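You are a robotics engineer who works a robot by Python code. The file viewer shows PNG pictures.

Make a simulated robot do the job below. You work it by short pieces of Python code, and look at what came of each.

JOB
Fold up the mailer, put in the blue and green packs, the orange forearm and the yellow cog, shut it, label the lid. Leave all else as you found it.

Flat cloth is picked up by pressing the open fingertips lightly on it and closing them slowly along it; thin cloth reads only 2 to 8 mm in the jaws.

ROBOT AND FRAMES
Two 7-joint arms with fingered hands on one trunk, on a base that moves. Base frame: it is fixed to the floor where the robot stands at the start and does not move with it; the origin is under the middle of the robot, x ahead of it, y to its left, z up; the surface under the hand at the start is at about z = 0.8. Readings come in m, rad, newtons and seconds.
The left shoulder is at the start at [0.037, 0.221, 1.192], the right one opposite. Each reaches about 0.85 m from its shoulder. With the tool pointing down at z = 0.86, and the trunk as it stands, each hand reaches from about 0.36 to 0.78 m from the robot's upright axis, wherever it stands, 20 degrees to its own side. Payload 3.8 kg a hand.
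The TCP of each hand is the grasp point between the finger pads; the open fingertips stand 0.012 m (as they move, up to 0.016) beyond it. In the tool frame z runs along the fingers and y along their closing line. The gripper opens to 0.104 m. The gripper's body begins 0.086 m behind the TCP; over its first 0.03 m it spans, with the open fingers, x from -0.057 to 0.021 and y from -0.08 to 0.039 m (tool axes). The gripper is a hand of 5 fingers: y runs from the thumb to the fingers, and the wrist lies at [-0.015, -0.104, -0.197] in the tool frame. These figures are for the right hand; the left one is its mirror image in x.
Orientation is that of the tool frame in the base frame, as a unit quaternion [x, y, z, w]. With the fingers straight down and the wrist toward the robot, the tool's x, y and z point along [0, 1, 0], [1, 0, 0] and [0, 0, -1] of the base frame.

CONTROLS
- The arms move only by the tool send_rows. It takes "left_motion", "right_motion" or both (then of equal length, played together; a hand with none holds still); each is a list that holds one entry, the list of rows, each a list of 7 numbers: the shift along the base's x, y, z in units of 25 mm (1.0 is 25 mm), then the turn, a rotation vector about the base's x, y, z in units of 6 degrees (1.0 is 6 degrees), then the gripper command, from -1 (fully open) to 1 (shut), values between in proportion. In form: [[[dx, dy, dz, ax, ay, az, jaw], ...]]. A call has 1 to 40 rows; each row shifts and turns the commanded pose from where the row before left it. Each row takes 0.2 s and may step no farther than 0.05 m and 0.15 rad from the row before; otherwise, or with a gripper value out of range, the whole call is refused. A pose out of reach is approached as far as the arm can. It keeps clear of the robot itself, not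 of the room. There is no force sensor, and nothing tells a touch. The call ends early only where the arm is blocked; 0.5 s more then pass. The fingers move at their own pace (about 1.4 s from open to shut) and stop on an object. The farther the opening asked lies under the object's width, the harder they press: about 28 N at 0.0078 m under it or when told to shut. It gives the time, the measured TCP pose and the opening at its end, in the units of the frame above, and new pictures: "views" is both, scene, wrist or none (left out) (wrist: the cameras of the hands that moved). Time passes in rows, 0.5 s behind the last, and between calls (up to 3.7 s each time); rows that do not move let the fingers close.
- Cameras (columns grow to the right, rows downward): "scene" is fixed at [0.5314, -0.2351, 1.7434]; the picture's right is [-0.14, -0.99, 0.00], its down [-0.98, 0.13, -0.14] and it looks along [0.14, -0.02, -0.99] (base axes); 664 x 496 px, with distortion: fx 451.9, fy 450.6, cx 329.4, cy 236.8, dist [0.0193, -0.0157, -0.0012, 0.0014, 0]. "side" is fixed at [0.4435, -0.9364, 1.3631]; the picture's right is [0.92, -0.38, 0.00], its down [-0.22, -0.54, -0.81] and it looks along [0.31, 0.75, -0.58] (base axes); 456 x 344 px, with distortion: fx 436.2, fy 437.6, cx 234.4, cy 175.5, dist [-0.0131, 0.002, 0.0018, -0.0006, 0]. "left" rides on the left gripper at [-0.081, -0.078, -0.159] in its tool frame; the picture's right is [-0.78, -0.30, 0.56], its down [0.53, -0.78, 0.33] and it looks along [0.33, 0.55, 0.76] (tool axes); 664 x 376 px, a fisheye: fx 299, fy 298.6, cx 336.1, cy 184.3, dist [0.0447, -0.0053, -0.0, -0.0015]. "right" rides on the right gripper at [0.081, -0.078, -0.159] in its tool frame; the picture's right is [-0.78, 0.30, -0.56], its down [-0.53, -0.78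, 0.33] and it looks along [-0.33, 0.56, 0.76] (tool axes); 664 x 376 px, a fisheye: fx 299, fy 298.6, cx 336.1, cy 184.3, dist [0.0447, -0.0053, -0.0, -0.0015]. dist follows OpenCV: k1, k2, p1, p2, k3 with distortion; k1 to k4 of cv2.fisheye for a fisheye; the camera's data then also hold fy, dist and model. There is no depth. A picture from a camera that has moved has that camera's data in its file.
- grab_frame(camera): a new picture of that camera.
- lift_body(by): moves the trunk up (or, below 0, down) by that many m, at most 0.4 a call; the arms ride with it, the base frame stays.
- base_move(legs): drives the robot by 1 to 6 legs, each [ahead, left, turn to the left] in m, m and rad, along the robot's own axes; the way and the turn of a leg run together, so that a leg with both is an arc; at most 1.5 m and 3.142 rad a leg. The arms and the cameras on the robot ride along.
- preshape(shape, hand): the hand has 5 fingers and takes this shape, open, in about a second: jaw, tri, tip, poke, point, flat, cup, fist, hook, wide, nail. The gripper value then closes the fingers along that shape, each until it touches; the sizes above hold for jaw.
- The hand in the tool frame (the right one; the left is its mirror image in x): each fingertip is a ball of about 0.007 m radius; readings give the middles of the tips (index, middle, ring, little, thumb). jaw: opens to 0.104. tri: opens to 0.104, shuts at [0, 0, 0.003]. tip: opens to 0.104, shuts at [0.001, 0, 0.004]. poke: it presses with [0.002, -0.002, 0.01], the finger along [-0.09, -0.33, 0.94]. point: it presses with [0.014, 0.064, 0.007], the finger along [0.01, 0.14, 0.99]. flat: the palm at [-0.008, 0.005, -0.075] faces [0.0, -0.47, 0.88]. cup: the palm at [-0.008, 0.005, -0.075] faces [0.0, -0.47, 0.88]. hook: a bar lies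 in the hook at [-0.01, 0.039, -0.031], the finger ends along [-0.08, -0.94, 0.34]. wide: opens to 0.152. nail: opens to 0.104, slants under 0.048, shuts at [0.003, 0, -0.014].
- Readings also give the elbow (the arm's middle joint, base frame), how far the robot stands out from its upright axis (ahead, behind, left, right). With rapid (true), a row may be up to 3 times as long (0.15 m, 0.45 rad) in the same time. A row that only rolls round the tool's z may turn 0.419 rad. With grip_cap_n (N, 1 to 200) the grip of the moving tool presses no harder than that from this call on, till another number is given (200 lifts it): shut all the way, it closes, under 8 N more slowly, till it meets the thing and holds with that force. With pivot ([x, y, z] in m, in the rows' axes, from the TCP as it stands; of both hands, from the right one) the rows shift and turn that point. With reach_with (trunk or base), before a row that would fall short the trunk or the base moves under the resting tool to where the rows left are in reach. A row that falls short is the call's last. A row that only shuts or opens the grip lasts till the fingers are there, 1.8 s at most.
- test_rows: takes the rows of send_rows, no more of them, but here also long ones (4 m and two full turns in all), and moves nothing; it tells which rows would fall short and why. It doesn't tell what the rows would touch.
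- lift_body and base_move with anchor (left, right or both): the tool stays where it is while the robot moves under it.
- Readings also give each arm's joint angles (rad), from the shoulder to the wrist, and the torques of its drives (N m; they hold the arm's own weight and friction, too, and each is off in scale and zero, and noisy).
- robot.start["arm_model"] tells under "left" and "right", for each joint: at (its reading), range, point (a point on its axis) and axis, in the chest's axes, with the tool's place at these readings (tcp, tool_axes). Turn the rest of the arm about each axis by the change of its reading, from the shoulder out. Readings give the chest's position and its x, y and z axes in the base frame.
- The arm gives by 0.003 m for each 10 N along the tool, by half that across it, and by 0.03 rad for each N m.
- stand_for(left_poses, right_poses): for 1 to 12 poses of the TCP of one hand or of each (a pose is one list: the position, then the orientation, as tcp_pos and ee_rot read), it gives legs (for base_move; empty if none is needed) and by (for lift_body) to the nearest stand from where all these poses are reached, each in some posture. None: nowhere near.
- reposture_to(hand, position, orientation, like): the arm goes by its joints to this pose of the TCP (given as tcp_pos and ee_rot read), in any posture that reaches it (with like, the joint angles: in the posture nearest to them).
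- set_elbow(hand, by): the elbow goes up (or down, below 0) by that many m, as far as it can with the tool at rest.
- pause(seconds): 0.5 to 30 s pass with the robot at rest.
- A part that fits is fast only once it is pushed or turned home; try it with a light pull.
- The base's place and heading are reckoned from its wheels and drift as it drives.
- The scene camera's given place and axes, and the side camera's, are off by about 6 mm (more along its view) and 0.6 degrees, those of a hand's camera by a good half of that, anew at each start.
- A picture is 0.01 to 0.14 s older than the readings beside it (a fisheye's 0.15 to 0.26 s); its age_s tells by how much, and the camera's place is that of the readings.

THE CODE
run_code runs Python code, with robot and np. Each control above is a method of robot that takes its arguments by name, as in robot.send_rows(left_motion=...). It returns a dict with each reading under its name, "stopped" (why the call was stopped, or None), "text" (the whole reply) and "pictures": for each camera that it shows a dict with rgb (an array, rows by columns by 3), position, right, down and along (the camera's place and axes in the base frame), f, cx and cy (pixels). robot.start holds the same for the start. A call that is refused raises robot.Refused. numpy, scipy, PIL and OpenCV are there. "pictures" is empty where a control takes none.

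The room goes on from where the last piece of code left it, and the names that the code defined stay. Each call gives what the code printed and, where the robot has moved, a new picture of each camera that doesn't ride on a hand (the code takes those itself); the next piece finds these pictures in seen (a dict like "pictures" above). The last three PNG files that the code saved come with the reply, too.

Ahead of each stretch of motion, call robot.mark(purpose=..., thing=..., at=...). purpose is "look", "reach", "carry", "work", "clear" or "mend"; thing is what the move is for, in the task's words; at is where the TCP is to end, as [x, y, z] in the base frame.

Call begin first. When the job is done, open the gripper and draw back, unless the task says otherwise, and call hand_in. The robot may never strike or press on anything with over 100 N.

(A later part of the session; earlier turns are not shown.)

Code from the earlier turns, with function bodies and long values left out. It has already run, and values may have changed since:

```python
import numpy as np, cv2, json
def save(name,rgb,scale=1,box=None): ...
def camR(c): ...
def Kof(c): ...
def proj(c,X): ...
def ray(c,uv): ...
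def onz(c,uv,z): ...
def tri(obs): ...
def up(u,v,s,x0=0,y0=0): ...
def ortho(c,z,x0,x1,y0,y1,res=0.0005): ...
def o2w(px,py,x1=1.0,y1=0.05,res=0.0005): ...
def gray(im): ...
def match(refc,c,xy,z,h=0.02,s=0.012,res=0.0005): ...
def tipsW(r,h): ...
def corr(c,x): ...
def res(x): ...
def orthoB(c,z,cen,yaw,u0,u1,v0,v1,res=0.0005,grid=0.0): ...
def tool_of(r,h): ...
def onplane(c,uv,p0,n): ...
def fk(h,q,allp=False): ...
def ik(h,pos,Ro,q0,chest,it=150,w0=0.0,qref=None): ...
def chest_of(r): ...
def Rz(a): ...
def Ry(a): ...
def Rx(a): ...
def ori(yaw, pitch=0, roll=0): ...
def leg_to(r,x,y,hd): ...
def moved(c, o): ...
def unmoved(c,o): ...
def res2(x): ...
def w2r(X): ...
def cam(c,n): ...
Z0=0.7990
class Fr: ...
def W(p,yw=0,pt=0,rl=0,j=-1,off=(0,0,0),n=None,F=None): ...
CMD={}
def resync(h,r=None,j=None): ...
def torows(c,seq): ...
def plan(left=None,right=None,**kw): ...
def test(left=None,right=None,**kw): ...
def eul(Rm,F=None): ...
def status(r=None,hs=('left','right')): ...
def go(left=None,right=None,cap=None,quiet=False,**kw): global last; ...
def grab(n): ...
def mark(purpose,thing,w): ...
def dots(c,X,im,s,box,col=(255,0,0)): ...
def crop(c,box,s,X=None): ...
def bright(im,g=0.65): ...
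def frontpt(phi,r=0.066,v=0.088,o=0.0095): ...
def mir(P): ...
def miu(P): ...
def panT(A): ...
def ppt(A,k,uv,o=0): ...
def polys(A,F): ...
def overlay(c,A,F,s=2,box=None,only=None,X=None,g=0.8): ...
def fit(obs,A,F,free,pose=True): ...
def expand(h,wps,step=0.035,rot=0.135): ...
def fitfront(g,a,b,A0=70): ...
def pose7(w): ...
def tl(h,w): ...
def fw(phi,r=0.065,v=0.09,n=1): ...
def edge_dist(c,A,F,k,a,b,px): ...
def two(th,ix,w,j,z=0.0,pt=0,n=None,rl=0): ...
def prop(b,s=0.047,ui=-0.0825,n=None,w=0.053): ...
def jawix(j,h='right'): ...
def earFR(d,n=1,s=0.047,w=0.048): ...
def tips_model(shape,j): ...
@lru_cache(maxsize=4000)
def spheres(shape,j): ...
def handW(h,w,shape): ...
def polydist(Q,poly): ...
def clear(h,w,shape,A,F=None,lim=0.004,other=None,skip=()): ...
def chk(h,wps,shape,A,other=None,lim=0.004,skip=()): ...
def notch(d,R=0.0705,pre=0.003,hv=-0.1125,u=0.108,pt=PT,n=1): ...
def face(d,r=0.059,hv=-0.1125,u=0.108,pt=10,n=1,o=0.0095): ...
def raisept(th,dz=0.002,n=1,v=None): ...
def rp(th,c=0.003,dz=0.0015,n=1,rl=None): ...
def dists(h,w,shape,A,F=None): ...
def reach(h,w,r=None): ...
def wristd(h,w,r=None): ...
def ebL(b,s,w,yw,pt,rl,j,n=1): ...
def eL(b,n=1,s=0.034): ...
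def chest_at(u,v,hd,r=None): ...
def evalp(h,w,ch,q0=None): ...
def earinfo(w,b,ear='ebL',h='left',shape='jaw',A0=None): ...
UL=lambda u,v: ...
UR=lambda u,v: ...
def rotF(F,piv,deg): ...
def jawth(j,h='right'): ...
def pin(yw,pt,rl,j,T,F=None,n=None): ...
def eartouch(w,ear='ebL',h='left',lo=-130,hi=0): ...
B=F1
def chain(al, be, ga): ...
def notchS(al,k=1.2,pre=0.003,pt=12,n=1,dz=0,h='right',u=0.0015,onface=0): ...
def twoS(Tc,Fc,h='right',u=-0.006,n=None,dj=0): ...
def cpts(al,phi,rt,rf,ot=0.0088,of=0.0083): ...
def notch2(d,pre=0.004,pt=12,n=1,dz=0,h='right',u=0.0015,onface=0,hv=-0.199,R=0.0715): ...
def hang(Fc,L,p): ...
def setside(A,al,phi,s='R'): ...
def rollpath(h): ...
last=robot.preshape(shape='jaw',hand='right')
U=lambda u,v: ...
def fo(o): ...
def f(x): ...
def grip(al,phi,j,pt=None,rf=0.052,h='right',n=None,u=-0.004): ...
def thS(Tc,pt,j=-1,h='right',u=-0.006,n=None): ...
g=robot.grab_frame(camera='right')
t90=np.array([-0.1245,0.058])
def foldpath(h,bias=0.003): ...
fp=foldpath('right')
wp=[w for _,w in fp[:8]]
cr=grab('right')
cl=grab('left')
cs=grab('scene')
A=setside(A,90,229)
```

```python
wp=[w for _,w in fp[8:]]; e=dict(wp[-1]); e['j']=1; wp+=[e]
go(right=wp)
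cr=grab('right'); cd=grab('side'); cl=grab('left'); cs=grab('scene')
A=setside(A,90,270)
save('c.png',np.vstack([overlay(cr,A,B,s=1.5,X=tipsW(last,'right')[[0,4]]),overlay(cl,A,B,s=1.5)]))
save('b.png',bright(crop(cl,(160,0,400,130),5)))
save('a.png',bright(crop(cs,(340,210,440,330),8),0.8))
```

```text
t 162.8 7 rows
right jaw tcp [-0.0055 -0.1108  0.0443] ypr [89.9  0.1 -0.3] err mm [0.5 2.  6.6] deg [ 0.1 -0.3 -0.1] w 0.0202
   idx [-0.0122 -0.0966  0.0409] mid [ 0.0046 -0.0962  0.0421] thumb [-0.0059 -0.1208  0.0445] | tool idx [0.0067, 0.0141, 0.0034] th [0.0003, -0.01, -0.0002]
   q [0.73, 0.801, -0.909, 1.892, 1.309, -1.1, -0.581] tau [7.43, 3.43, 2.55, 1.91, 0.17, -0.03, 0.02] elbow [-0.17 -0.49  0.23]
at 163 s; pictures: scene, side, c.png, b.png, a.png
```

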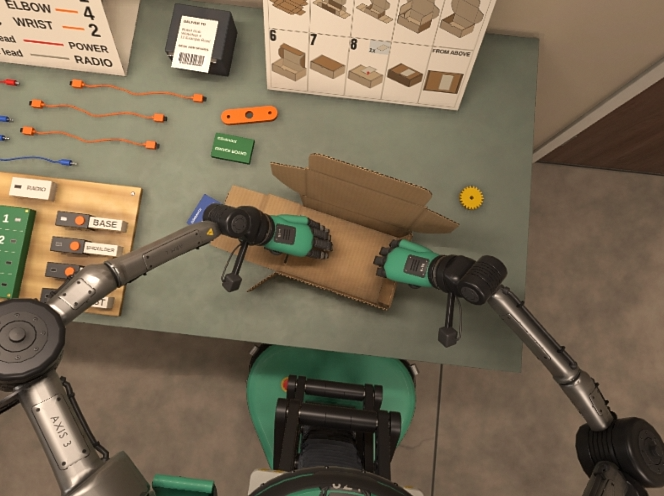

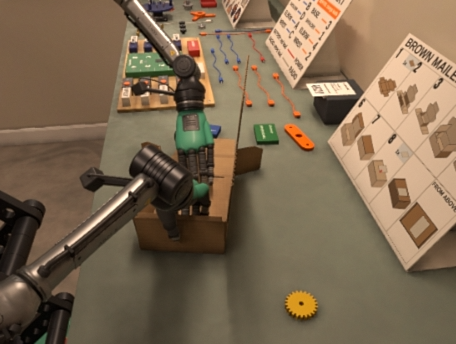

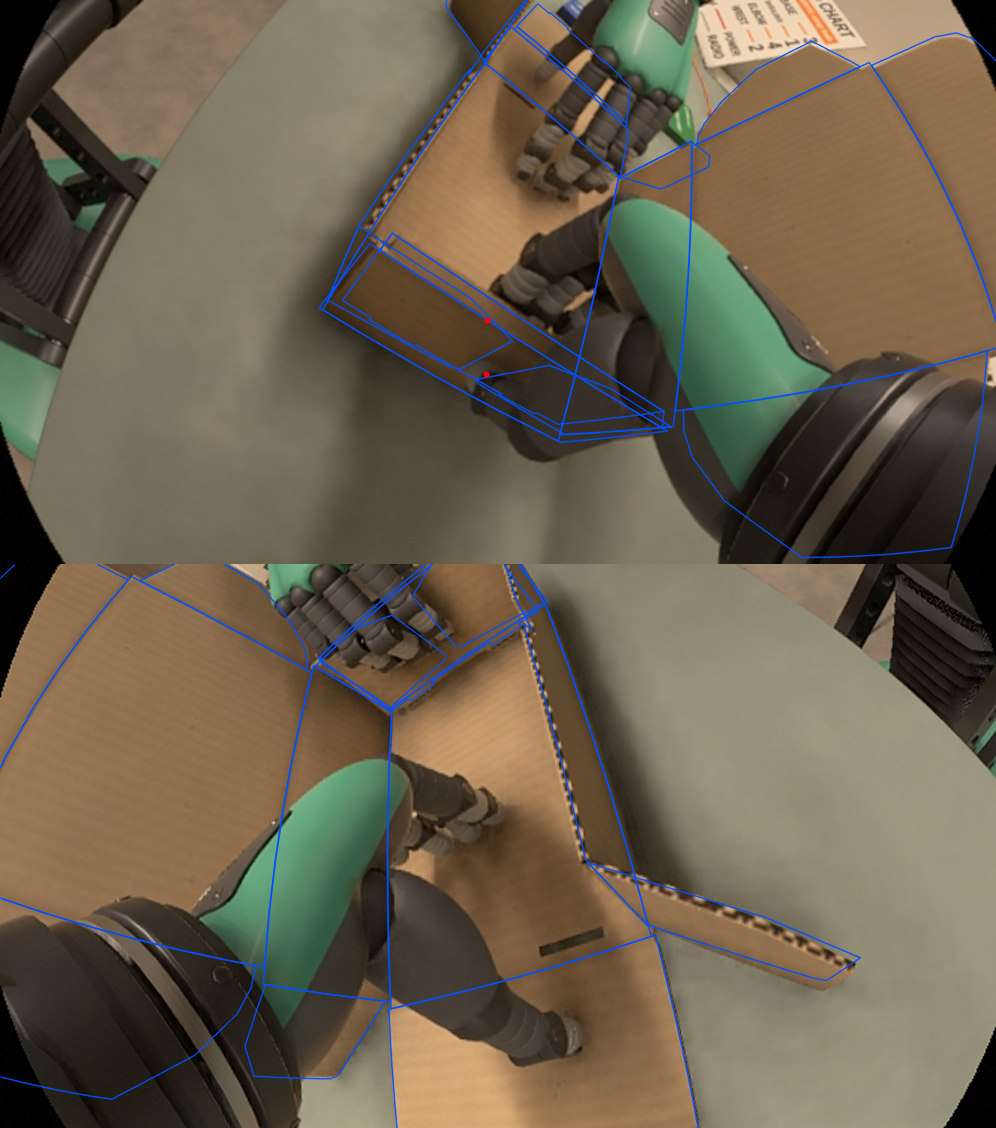

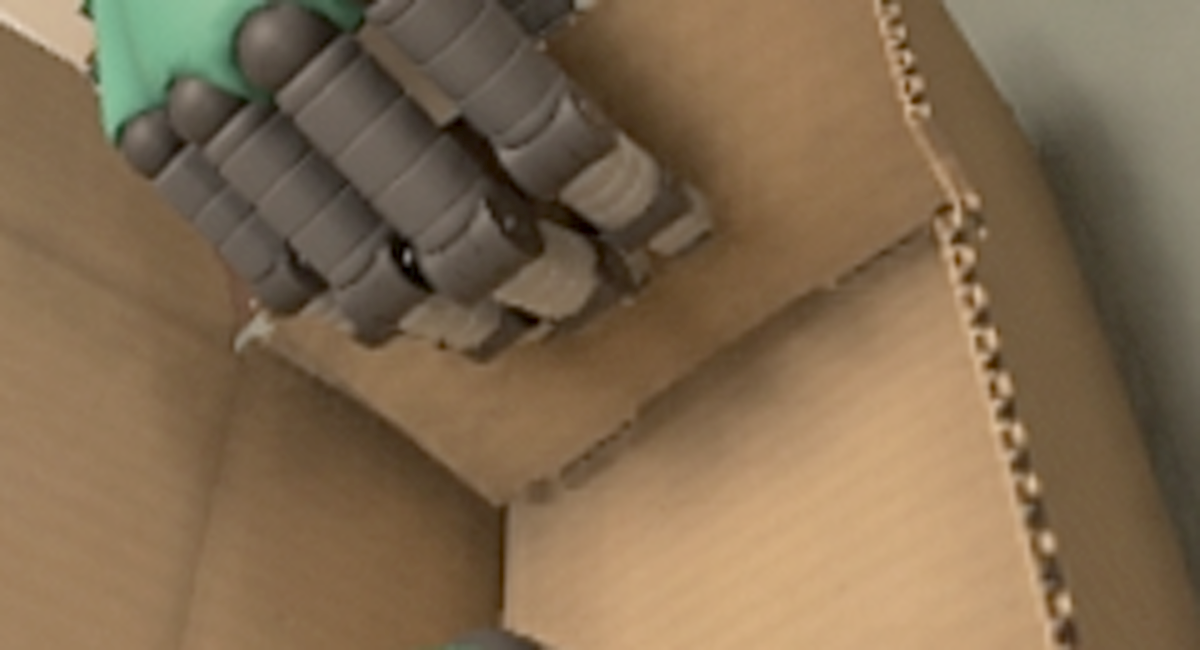

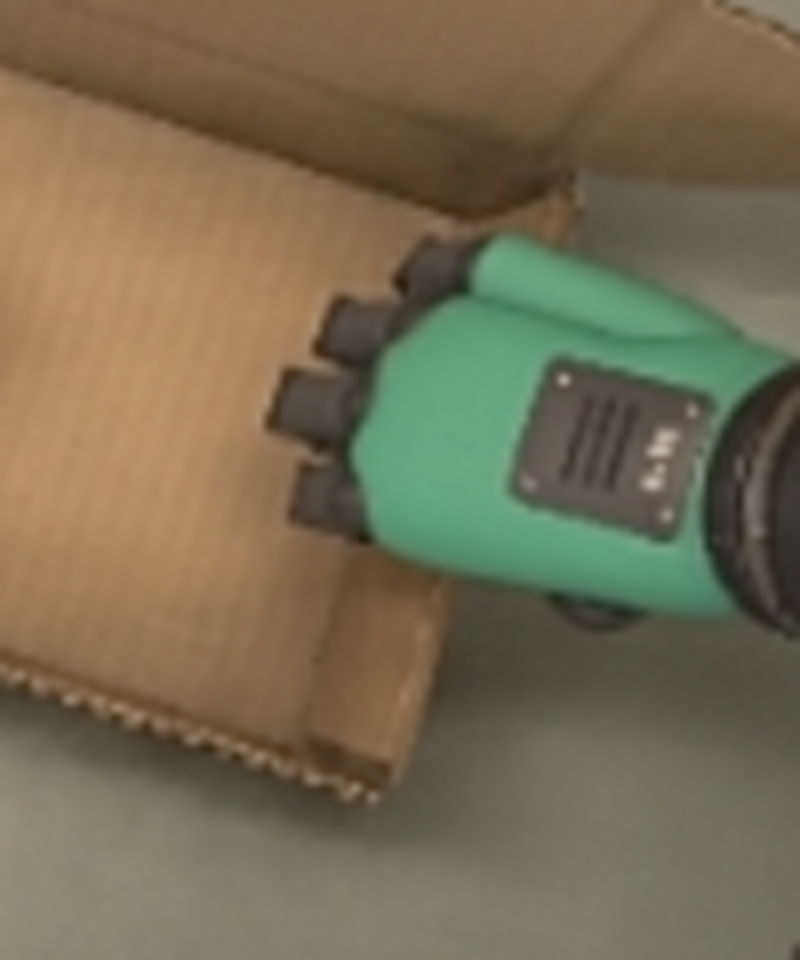

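```python
print(last['text'])
cl=grab('left'); cs=grab('scene'); cd=grab('side'); cr=grab('right')
X=B.w(np.array([(0.052,-0.109,0.0025),(0.027,-0.109,0.0025),(-0.027,-0.109,0.0025),(-0.052,-0.109,0.0025)]))
save('b.png',np.vstack([bright(crop(cl,(240,20,370,115),8)),bright(crop(cl,(240,20,370,115),8,X=X))]))
save('a.png',np.hstack([bright(crop(cs,(360,220,430,320),8),0.8),overlay(cs,A,B,s=8,box=(360,220,430,320))]))
```

```text
time: 162.8
left_tcp_pos: [0.6445, -0.1835, 0.8114]
left_ee_rot: [0.992, -0.127, 0.002, 0.012]
left_grip_width: 0.0934
left_shape: jaw
left_fingertips: [[-0.0056, 0.0594, 0.0027], [0.0117, 0.0592, 0.0037], [0.028, 0.0588, 0.0003], [0.0427, 0.0563, -0.0171], [-0.0007, -0.0556, 0.0008]]
left_joint angles: [1.749, 0.775, -2.238, 1.621, -0.698, 0.613, 1.763]
left_joint torques: [5.92, 0.56, 0.1, -2.09, -1.2, -0.41, -0.05]
left_elbow: [0.5328, 0.1391, 1.1924]
right_tcp_pos: [0.5665, -0.3728, 0.8433]
right_ee_rot: [0.228, 0.974, 0.0, 0.003]
right_grip_width: 0.0202
right_shape: jaw
right_fingertips: [[0.0067, 0.0141, 0.0034], [-0.0101, 0.0146, 0.0023], [-0.0268, 0.0151, -0.0011], [-0.0431, 0.0146, -0.012], [0.0003, -0.01, -0.0002]]
right_joint angles: [0.73, 0.801, -0.909, 1.892, 1.309, -1.1, -0.581]
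right_joint torques: [7.43, 3.43, 2.55, 1.91, 0.17, -0.03, 0.02]
right_elbow: [0.2476, -0.6389, 1.0278]
right joints allow a turn about the tool's z of: [2.094, -2.793]
trunk travel left (down, up): [-0.268, 0.189]
robot x, y, heading: [0.173, -0.1917, -0.251]
stands out: [0.515, 0.392, 0.488, 0.493]
chest position: [0.1696, -0.1911, 1.1966]
chest axes: [[0.9647, -0.2468, -0.0917], [0.2479, 0.9688, 0.0001], [0.0888, -0.0228, 0.9958]]
at 165 s; pictures: b.png, a.png
```

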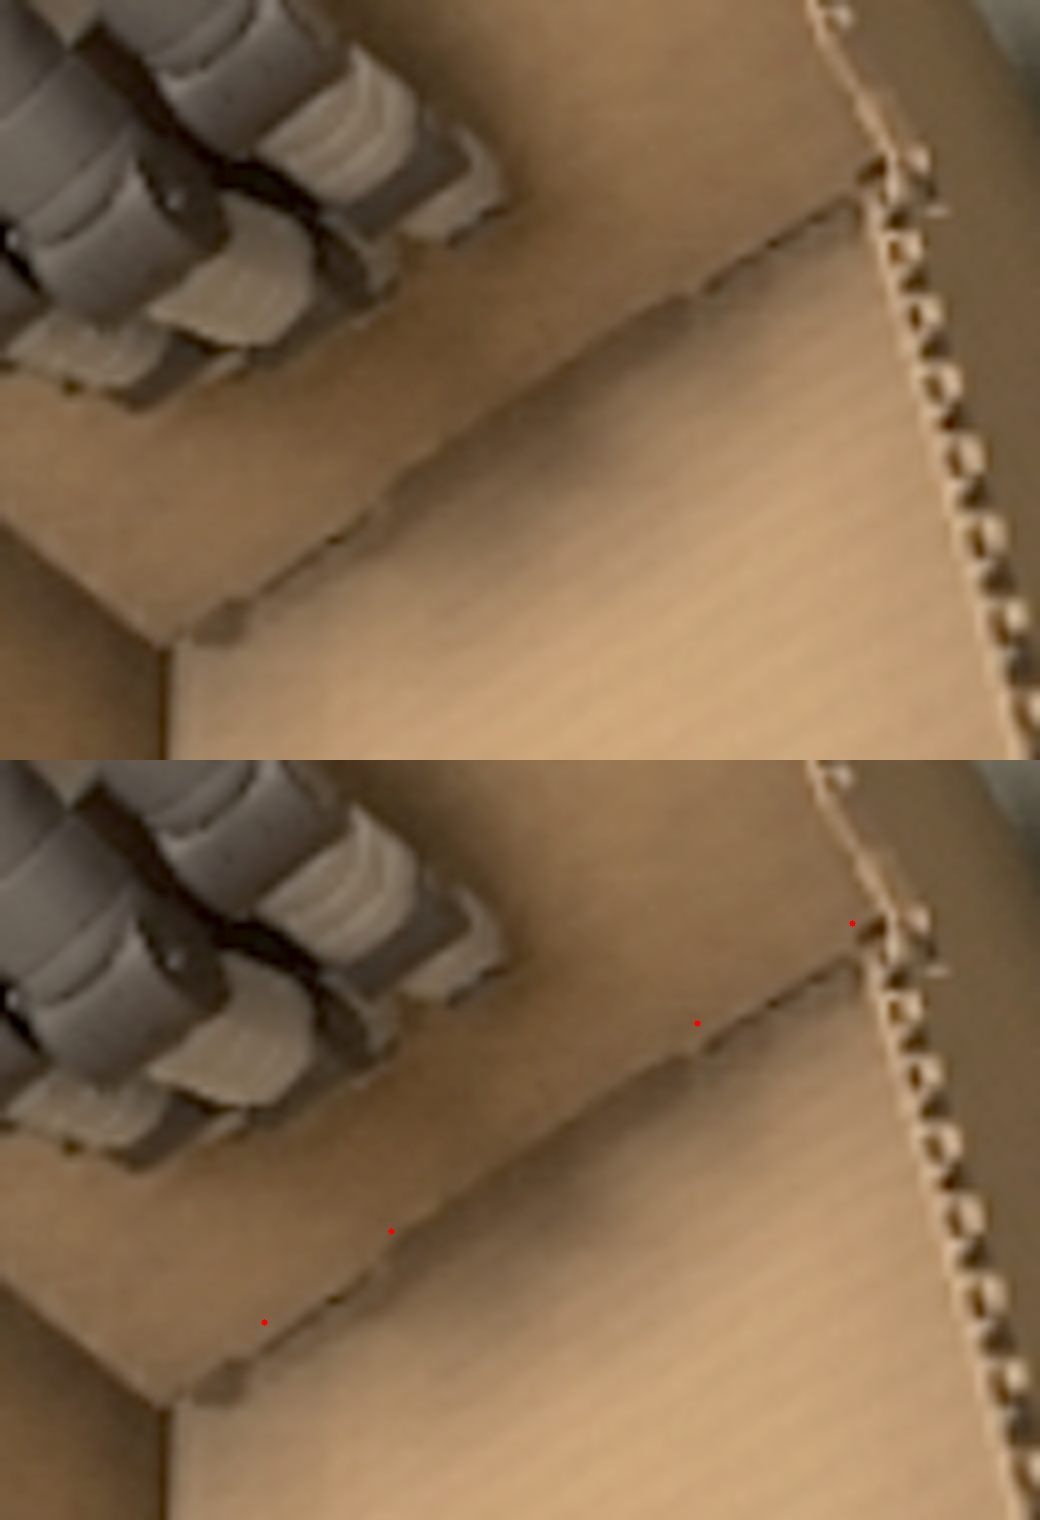

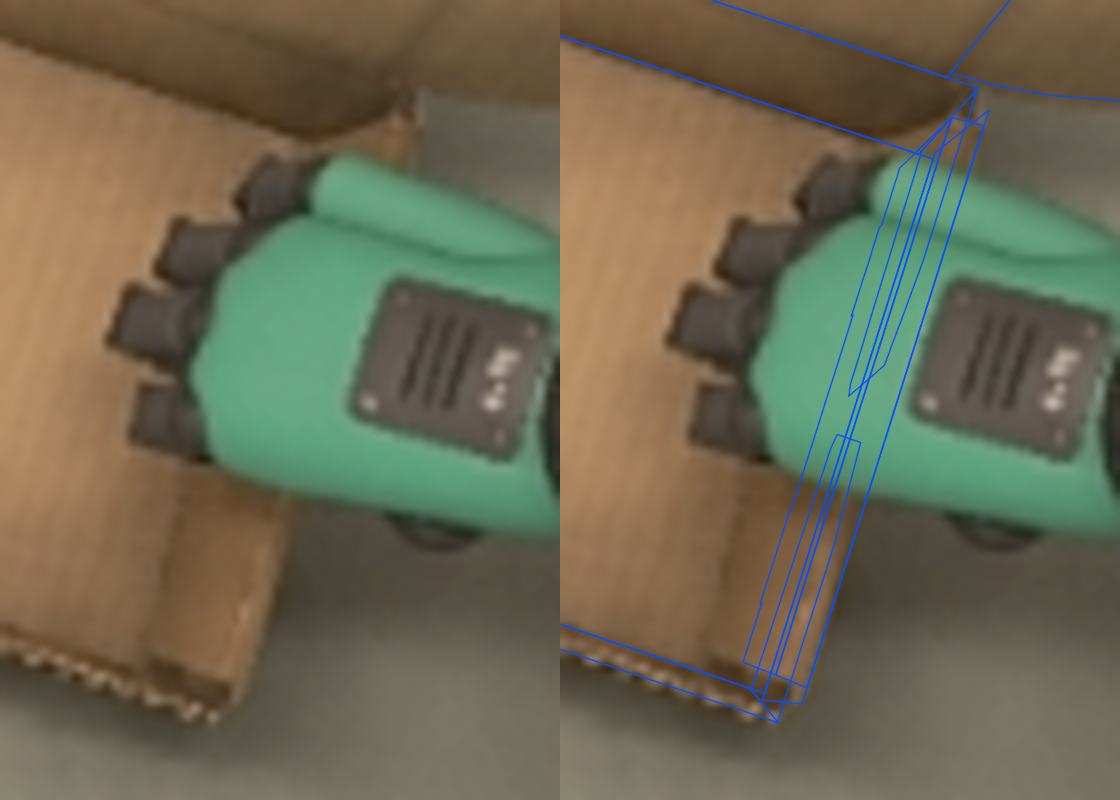

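```python
def pinchS(v,w,j=1,pt=0,n=1,h='right',u=-0.006):
    s=1 if h=='right' else -1
    return W((u,s*v,w),90*s,pt,j=j,n=n)
go(right=[pinchS(-0.1135,0.046,n=2),pinchS(-0.1135,0.046,n=2)]); status(hs=['left'])
cl=grab('left'); cs=grab('scene')
save('b.png',bright(crop(cl,(240,20,370,115),8,X=X)))
save('a.png',np.hstack([bright(crop(cs,(360,220,430,320),8),0.8),overlay(cs,A,B,s=8,box=(360,220,430,320))]))
```

```text
t 168.6 4 rows
right jaw tcp [-0.0062 -0.1125  0.0454] ypr [90.  -0.1 -0. ] err mm [-0.2  1.  -0.6] deg [-0.1 -0.   0. ] w 0.0151
   idx [-0.012  -0.0992  0.042 ] mid [ 0.005  -0.0995  0.0437] thumb [-0.0062 -0.1233  0.0449] | tool idx [0.0058, 0.0134, 0.0034] th [0.0, -0.0108, 0.0005]
   q [0.733, 0.805, -0.908, 1.897, 1.314, -1.112, -0.578] tau [11.23, 5.91, 6.55, 2.72, 0.41, -0.02, 0.01] elbow [-0.17 -0.49  0.23]
left jaw tcp [-0.0189  0.0935  0.0126] ypr [-78.3   1.3   0.3] err mm [ 3.1 -1.5  7.6] deg [-1.6 -0.6 -0.3] w 0.0934
   idx [-0.0124  0.0342  0.0113] mid [0.0045 0.0359 0.0108] thumb [-0.0308  0.1478  0.0105] | tool idx [-0.0056, 0.0594, 0.0027] th [-0.0007, -0.0556, 0.0008]
   q [1.749, 0.775, -2.236, 1.623, -0.698, 0.613, 1.763] tau [5.86, 0.77, -0.48, -2.64, -1.35, -0.4, -0.03] elbow [-0.26  0.33  0.39]
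at 169 s; pictures: scene, side, b.png, a.png
```

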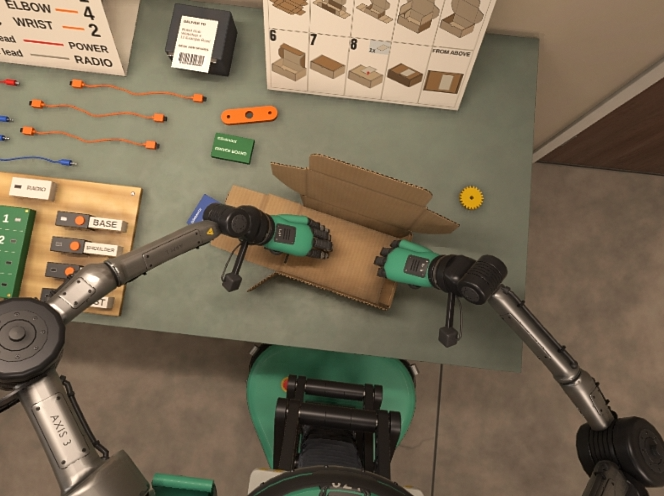

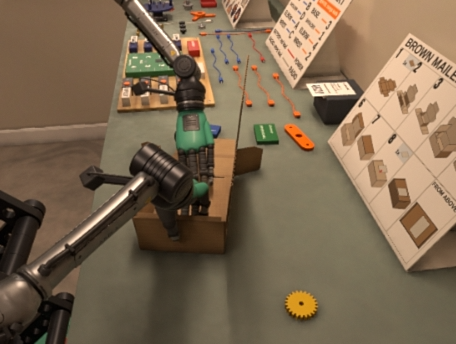

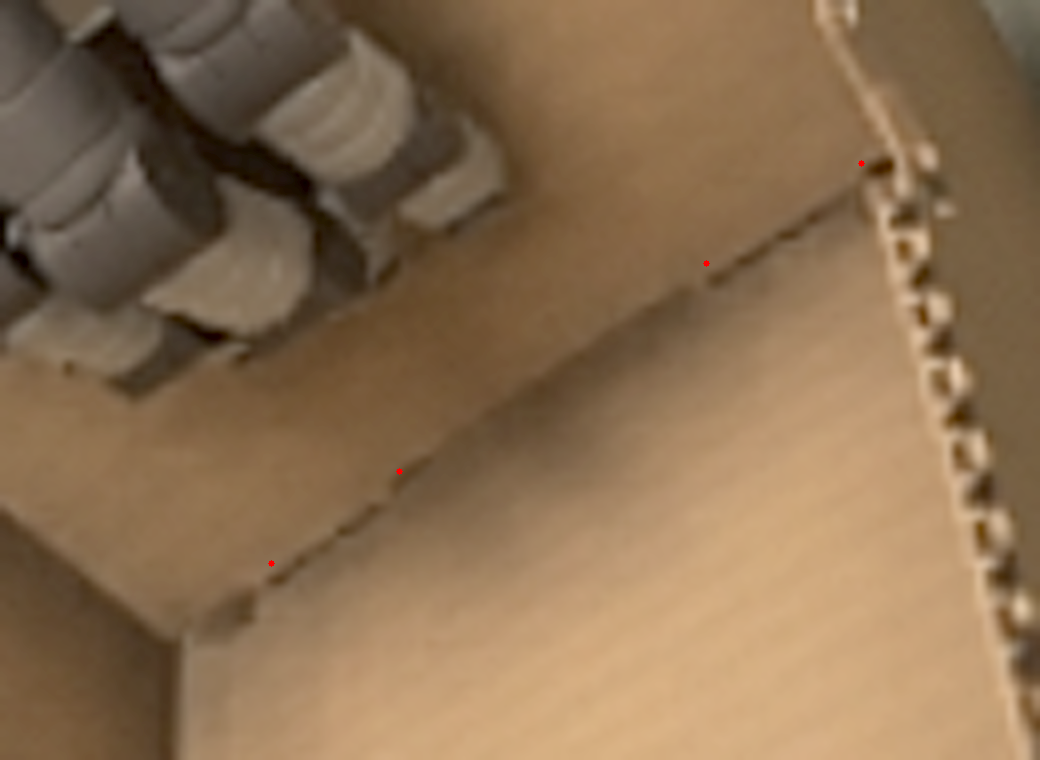

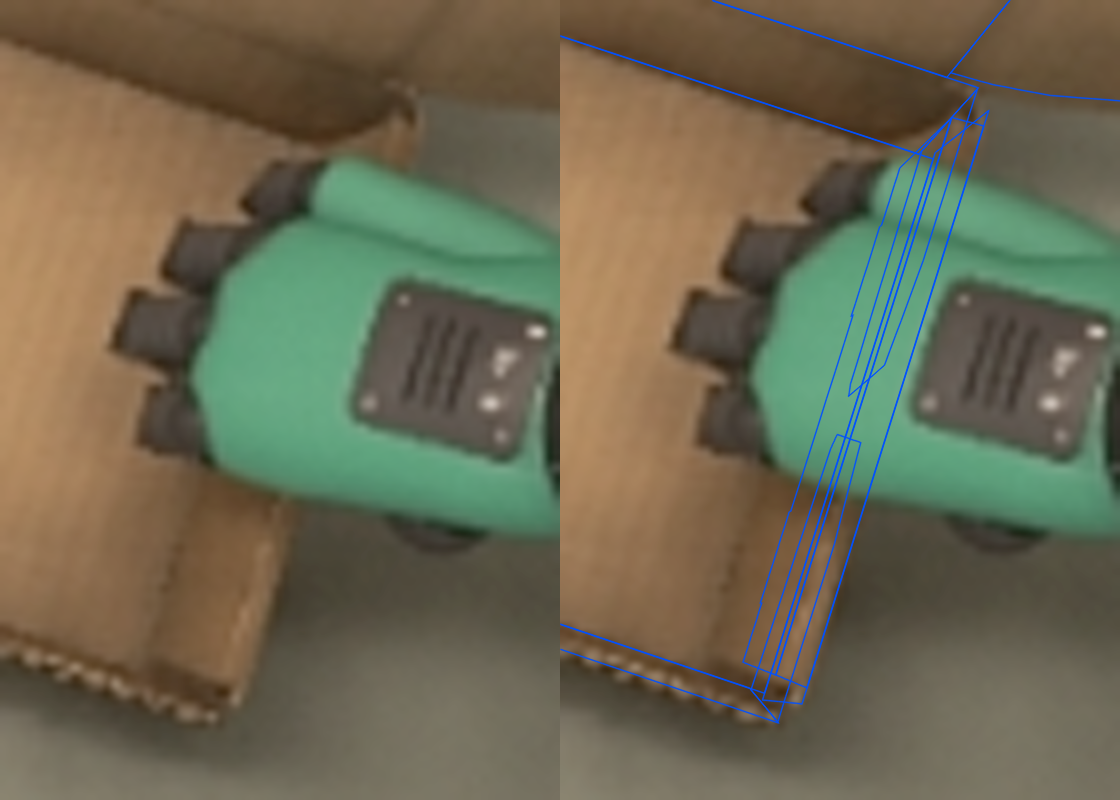

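```python
cl=grab('left'); cs=grab('scene'); cd=grab('side'); cr=grab('right')
save('a.png',np.vstack([bright(crop(cd,(125,195,240,262),9),0.7),overlay(cd,A,B,s=9,box=(125,195,240,262),only=['oR','sR','front','back'])]))
save('c.png',np.hstack([bright(crop(cr,(200,130,330,260),5),0.7),overlay(cr,A,B,s=5,box=(200,130,330,260),only=['oR','sR','front','efR'])]))
im=orthoB(cl,Z0+0.0025,B.cen,B.yaw,-0.08,0.08,-0.14,-0.06,res=0.0002,grid=0.01)
im2=orthoB(cs,Z0+0.0025,B.cen,B.yaw,-0.08,0.08,-0.14,-0.06,res=0.0002,grid=0.01)
save('b.png',bright(np.hstack([im,im2])))
```

```text
at 171 s; pictures: a.png, c.png, b.png
```

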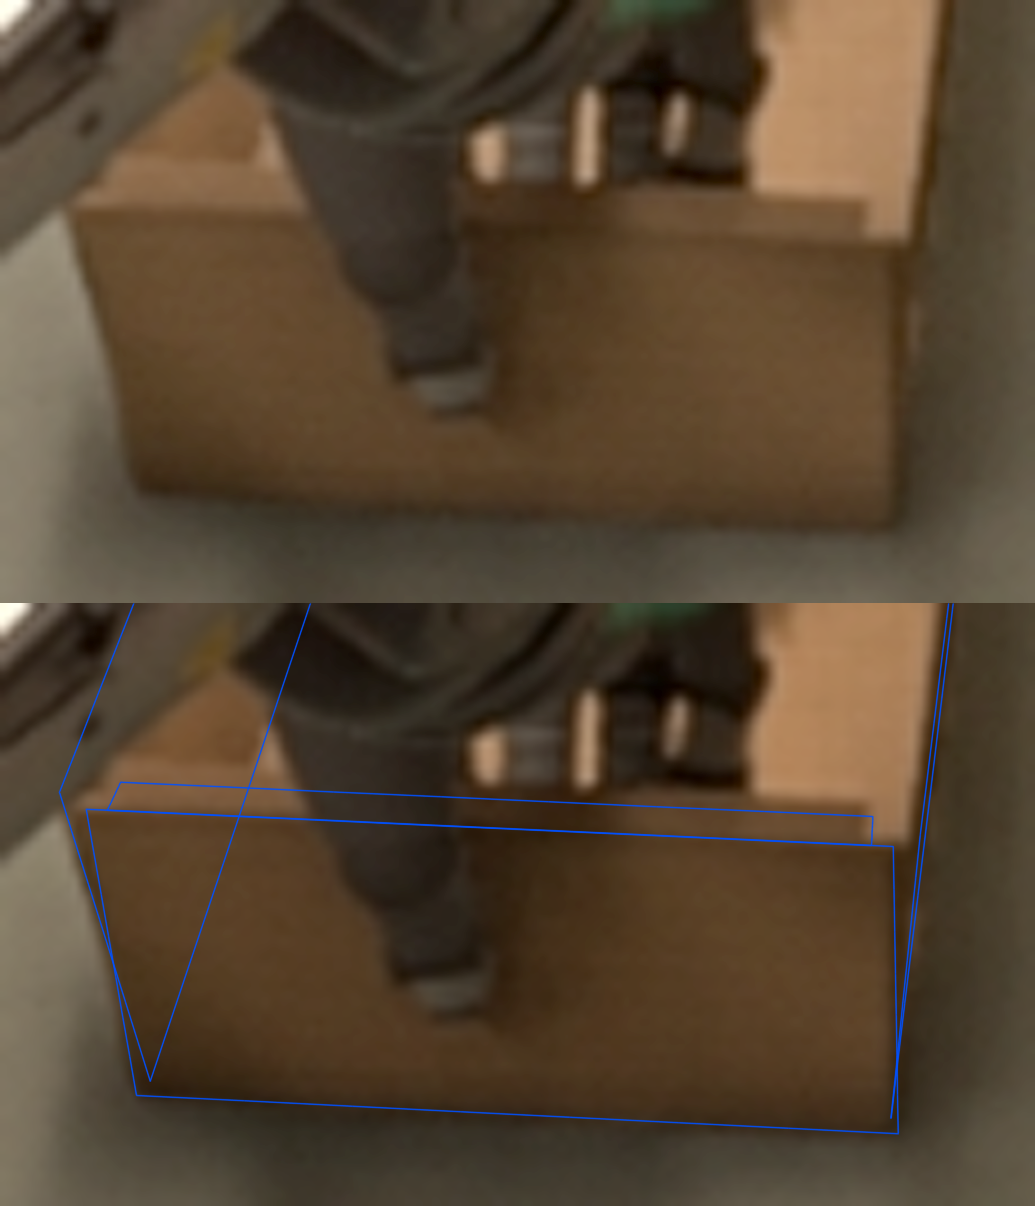

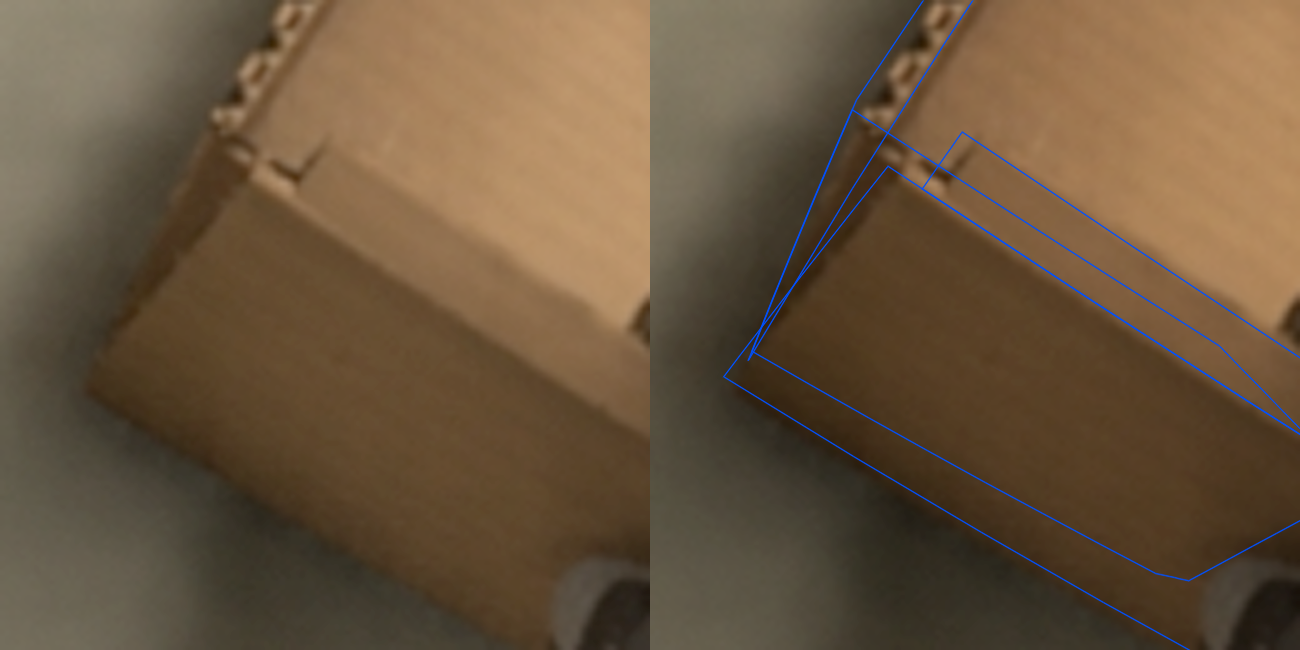

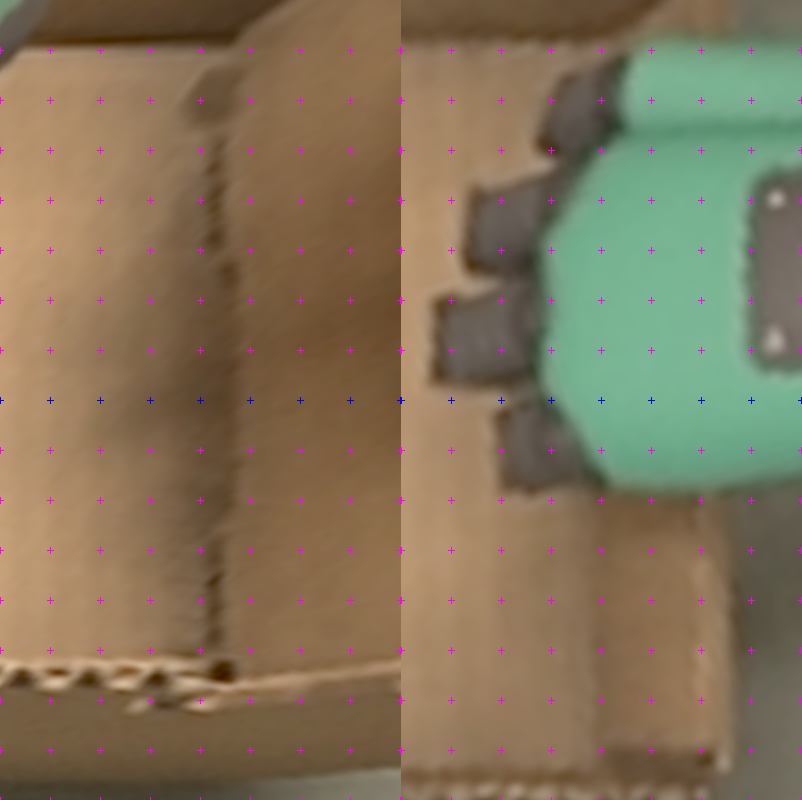

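```python
lo=pinchS(-0.1125,0.021,j=0.62,pt=0,n=2)
print(clear('right',lo,'jaw',A,lim=0.008), clear('right',pinchS(-0.1125,0.021,j=0.8),'jaw',A,lim=0.008))
mark('work','mailer: right inner wall tabs',lo)
go(right=[pinchS(-0.1135,0.046,j=0.62),lo,pinchS(-0.1125,0.021,j=1),pinchS(-0.1135,0.0225,j=1,pt=4,n=2)])
cl=grab('left'); cs=grab('scene')
im=orthoB(cl,Z0+0.0025,B.cen,B.yaw,-0.08,0.08,-0.14,-0.06,res=0.0002,grid=0.01)
im2=orthoB(cs,Z0+0.0025,B.cen,B.yaw,-0.08,0.08,-0.14,-0.06,res=0.0002,grid=0.01)
save('b.png',bright(np.hstack([im,im2]))); save('a.png',bright(crop(cl,(240,20,370,115),8,X=X)))
```

```text
['base:midT 8', 'oR:thT 4', 'sR:litP 8', 'iR:idxT 5'] ['base:midT 8', 'efR:thT 4', 'ebR:midT 4', 'oR:thT -0', 'sR:litP 6', 'iR:idxT -0']
t 173.5 6 rows
right jaw tcp [-0.007  -0.1163  0.0218] ypr [90.   3.4 -0. ] err mm [-1.  -2.8 -0.7] deg [-0.6 -0.  -0. ] w 0.0127
   idx [-0.0135 -0.1045  0.0195] mid [ 0.0032 -0.1034  0.02  ] thumb [-0.0083 -0.1224  0.0212] | tool idx [0.0065, 0.0116, 0.003] th [0.0013, -0.0061, 0.0002]
   q [0.658, 0.819, -0.892, 1.859, 1.356, -1.012, -0.679] tau [11.61, 1.65, 6.49, 3.7, 0.97, 1.09, 0.01] elbow [-0.19 -0.5   0.22]
at 174 s; pictures: scene, side, b.png, a.png
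```

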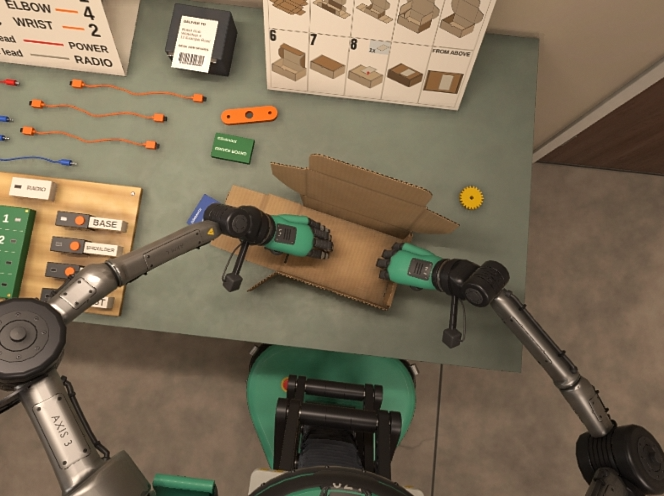

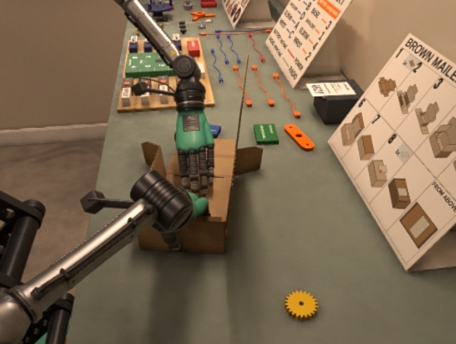

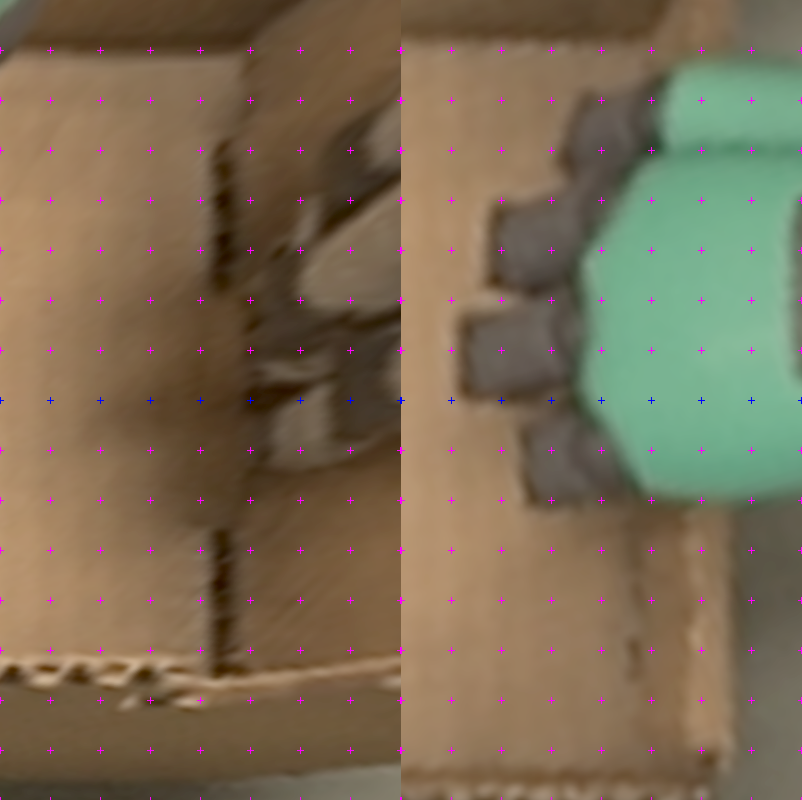

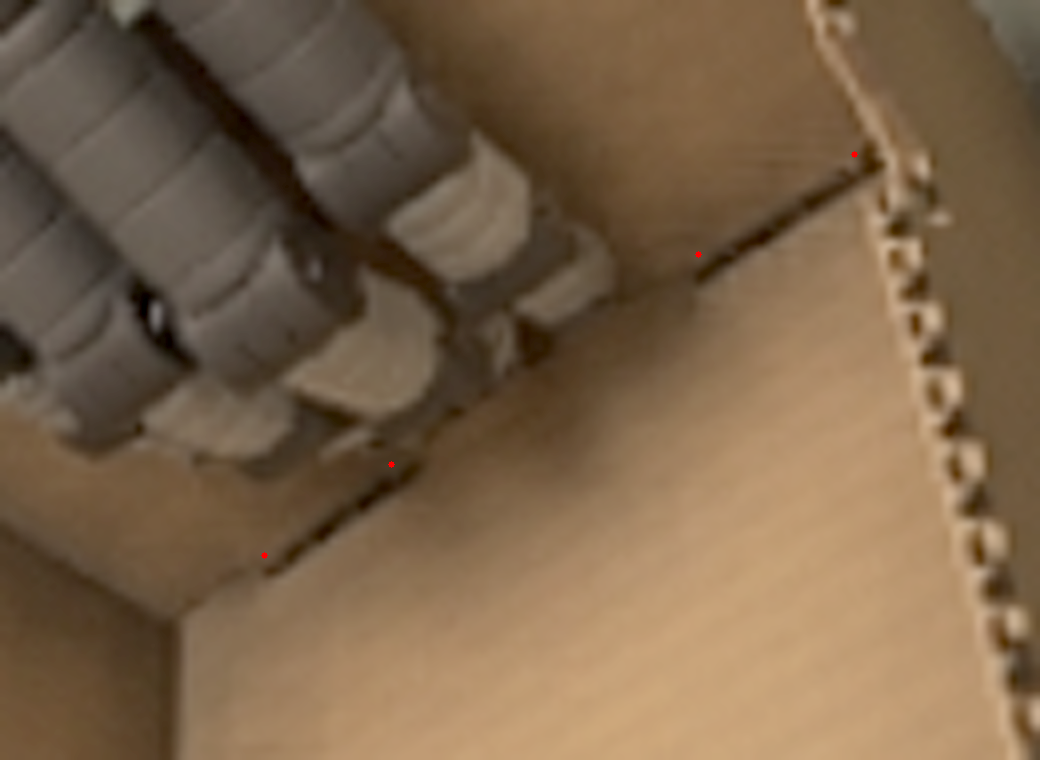

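```python
cd0=grab('side'); cr0=grab('right')
go(right=[pinchS(-0.1135,0.0125,j=1,pt=-5,n=3)])
cl=grab('left'); cs=grab('scene'); cd=grab('side'); cr=grab('right')
save('a.png',bright(crop(cl,(240,20,370,115),8,X=X)))
save('b.png',np.vstack([overlay(c_,A,B,s=9,box=(125,195,240,262),only=['oR','sR']) for c_ in (cd0,cd)]))
save('c.png',np.hstack([overlay(c_,A,B,s=5,box=(200,110,340,260),only=['oR','sR']) for c_ in (cr0,cr)]))
```

```text
t 176.8 3 rows
right jaw tcp [-0.0052 -0.1147  0.0217] ypr [89.9 -4.6 -0.3] err mm [ 0.8 -1.2  9.2] deg [ 0.4 -0.3 -0.1] w 0.0113
   idx [-0.0111 -0.1041  0.0183] mid [ 0.0062 -0.1034  0.0183] thumb [-0.0064 -0.1223  0.0215] | tool idx [0.0059, 0.0109, 0.0025] th [0.0011, -0.0075, 0.0008]
   q [0.761, 0.768, -0.977, 1.848, 1.241, -1.129, -0.548] tau [6.5, 2.39, 1.47, 0.54, -0.55, 0.4, -0.08] elbow [-0.17 -0.48  0.22]
at 177 s; pictures: scene, side, a.png, b.png, c.png
```

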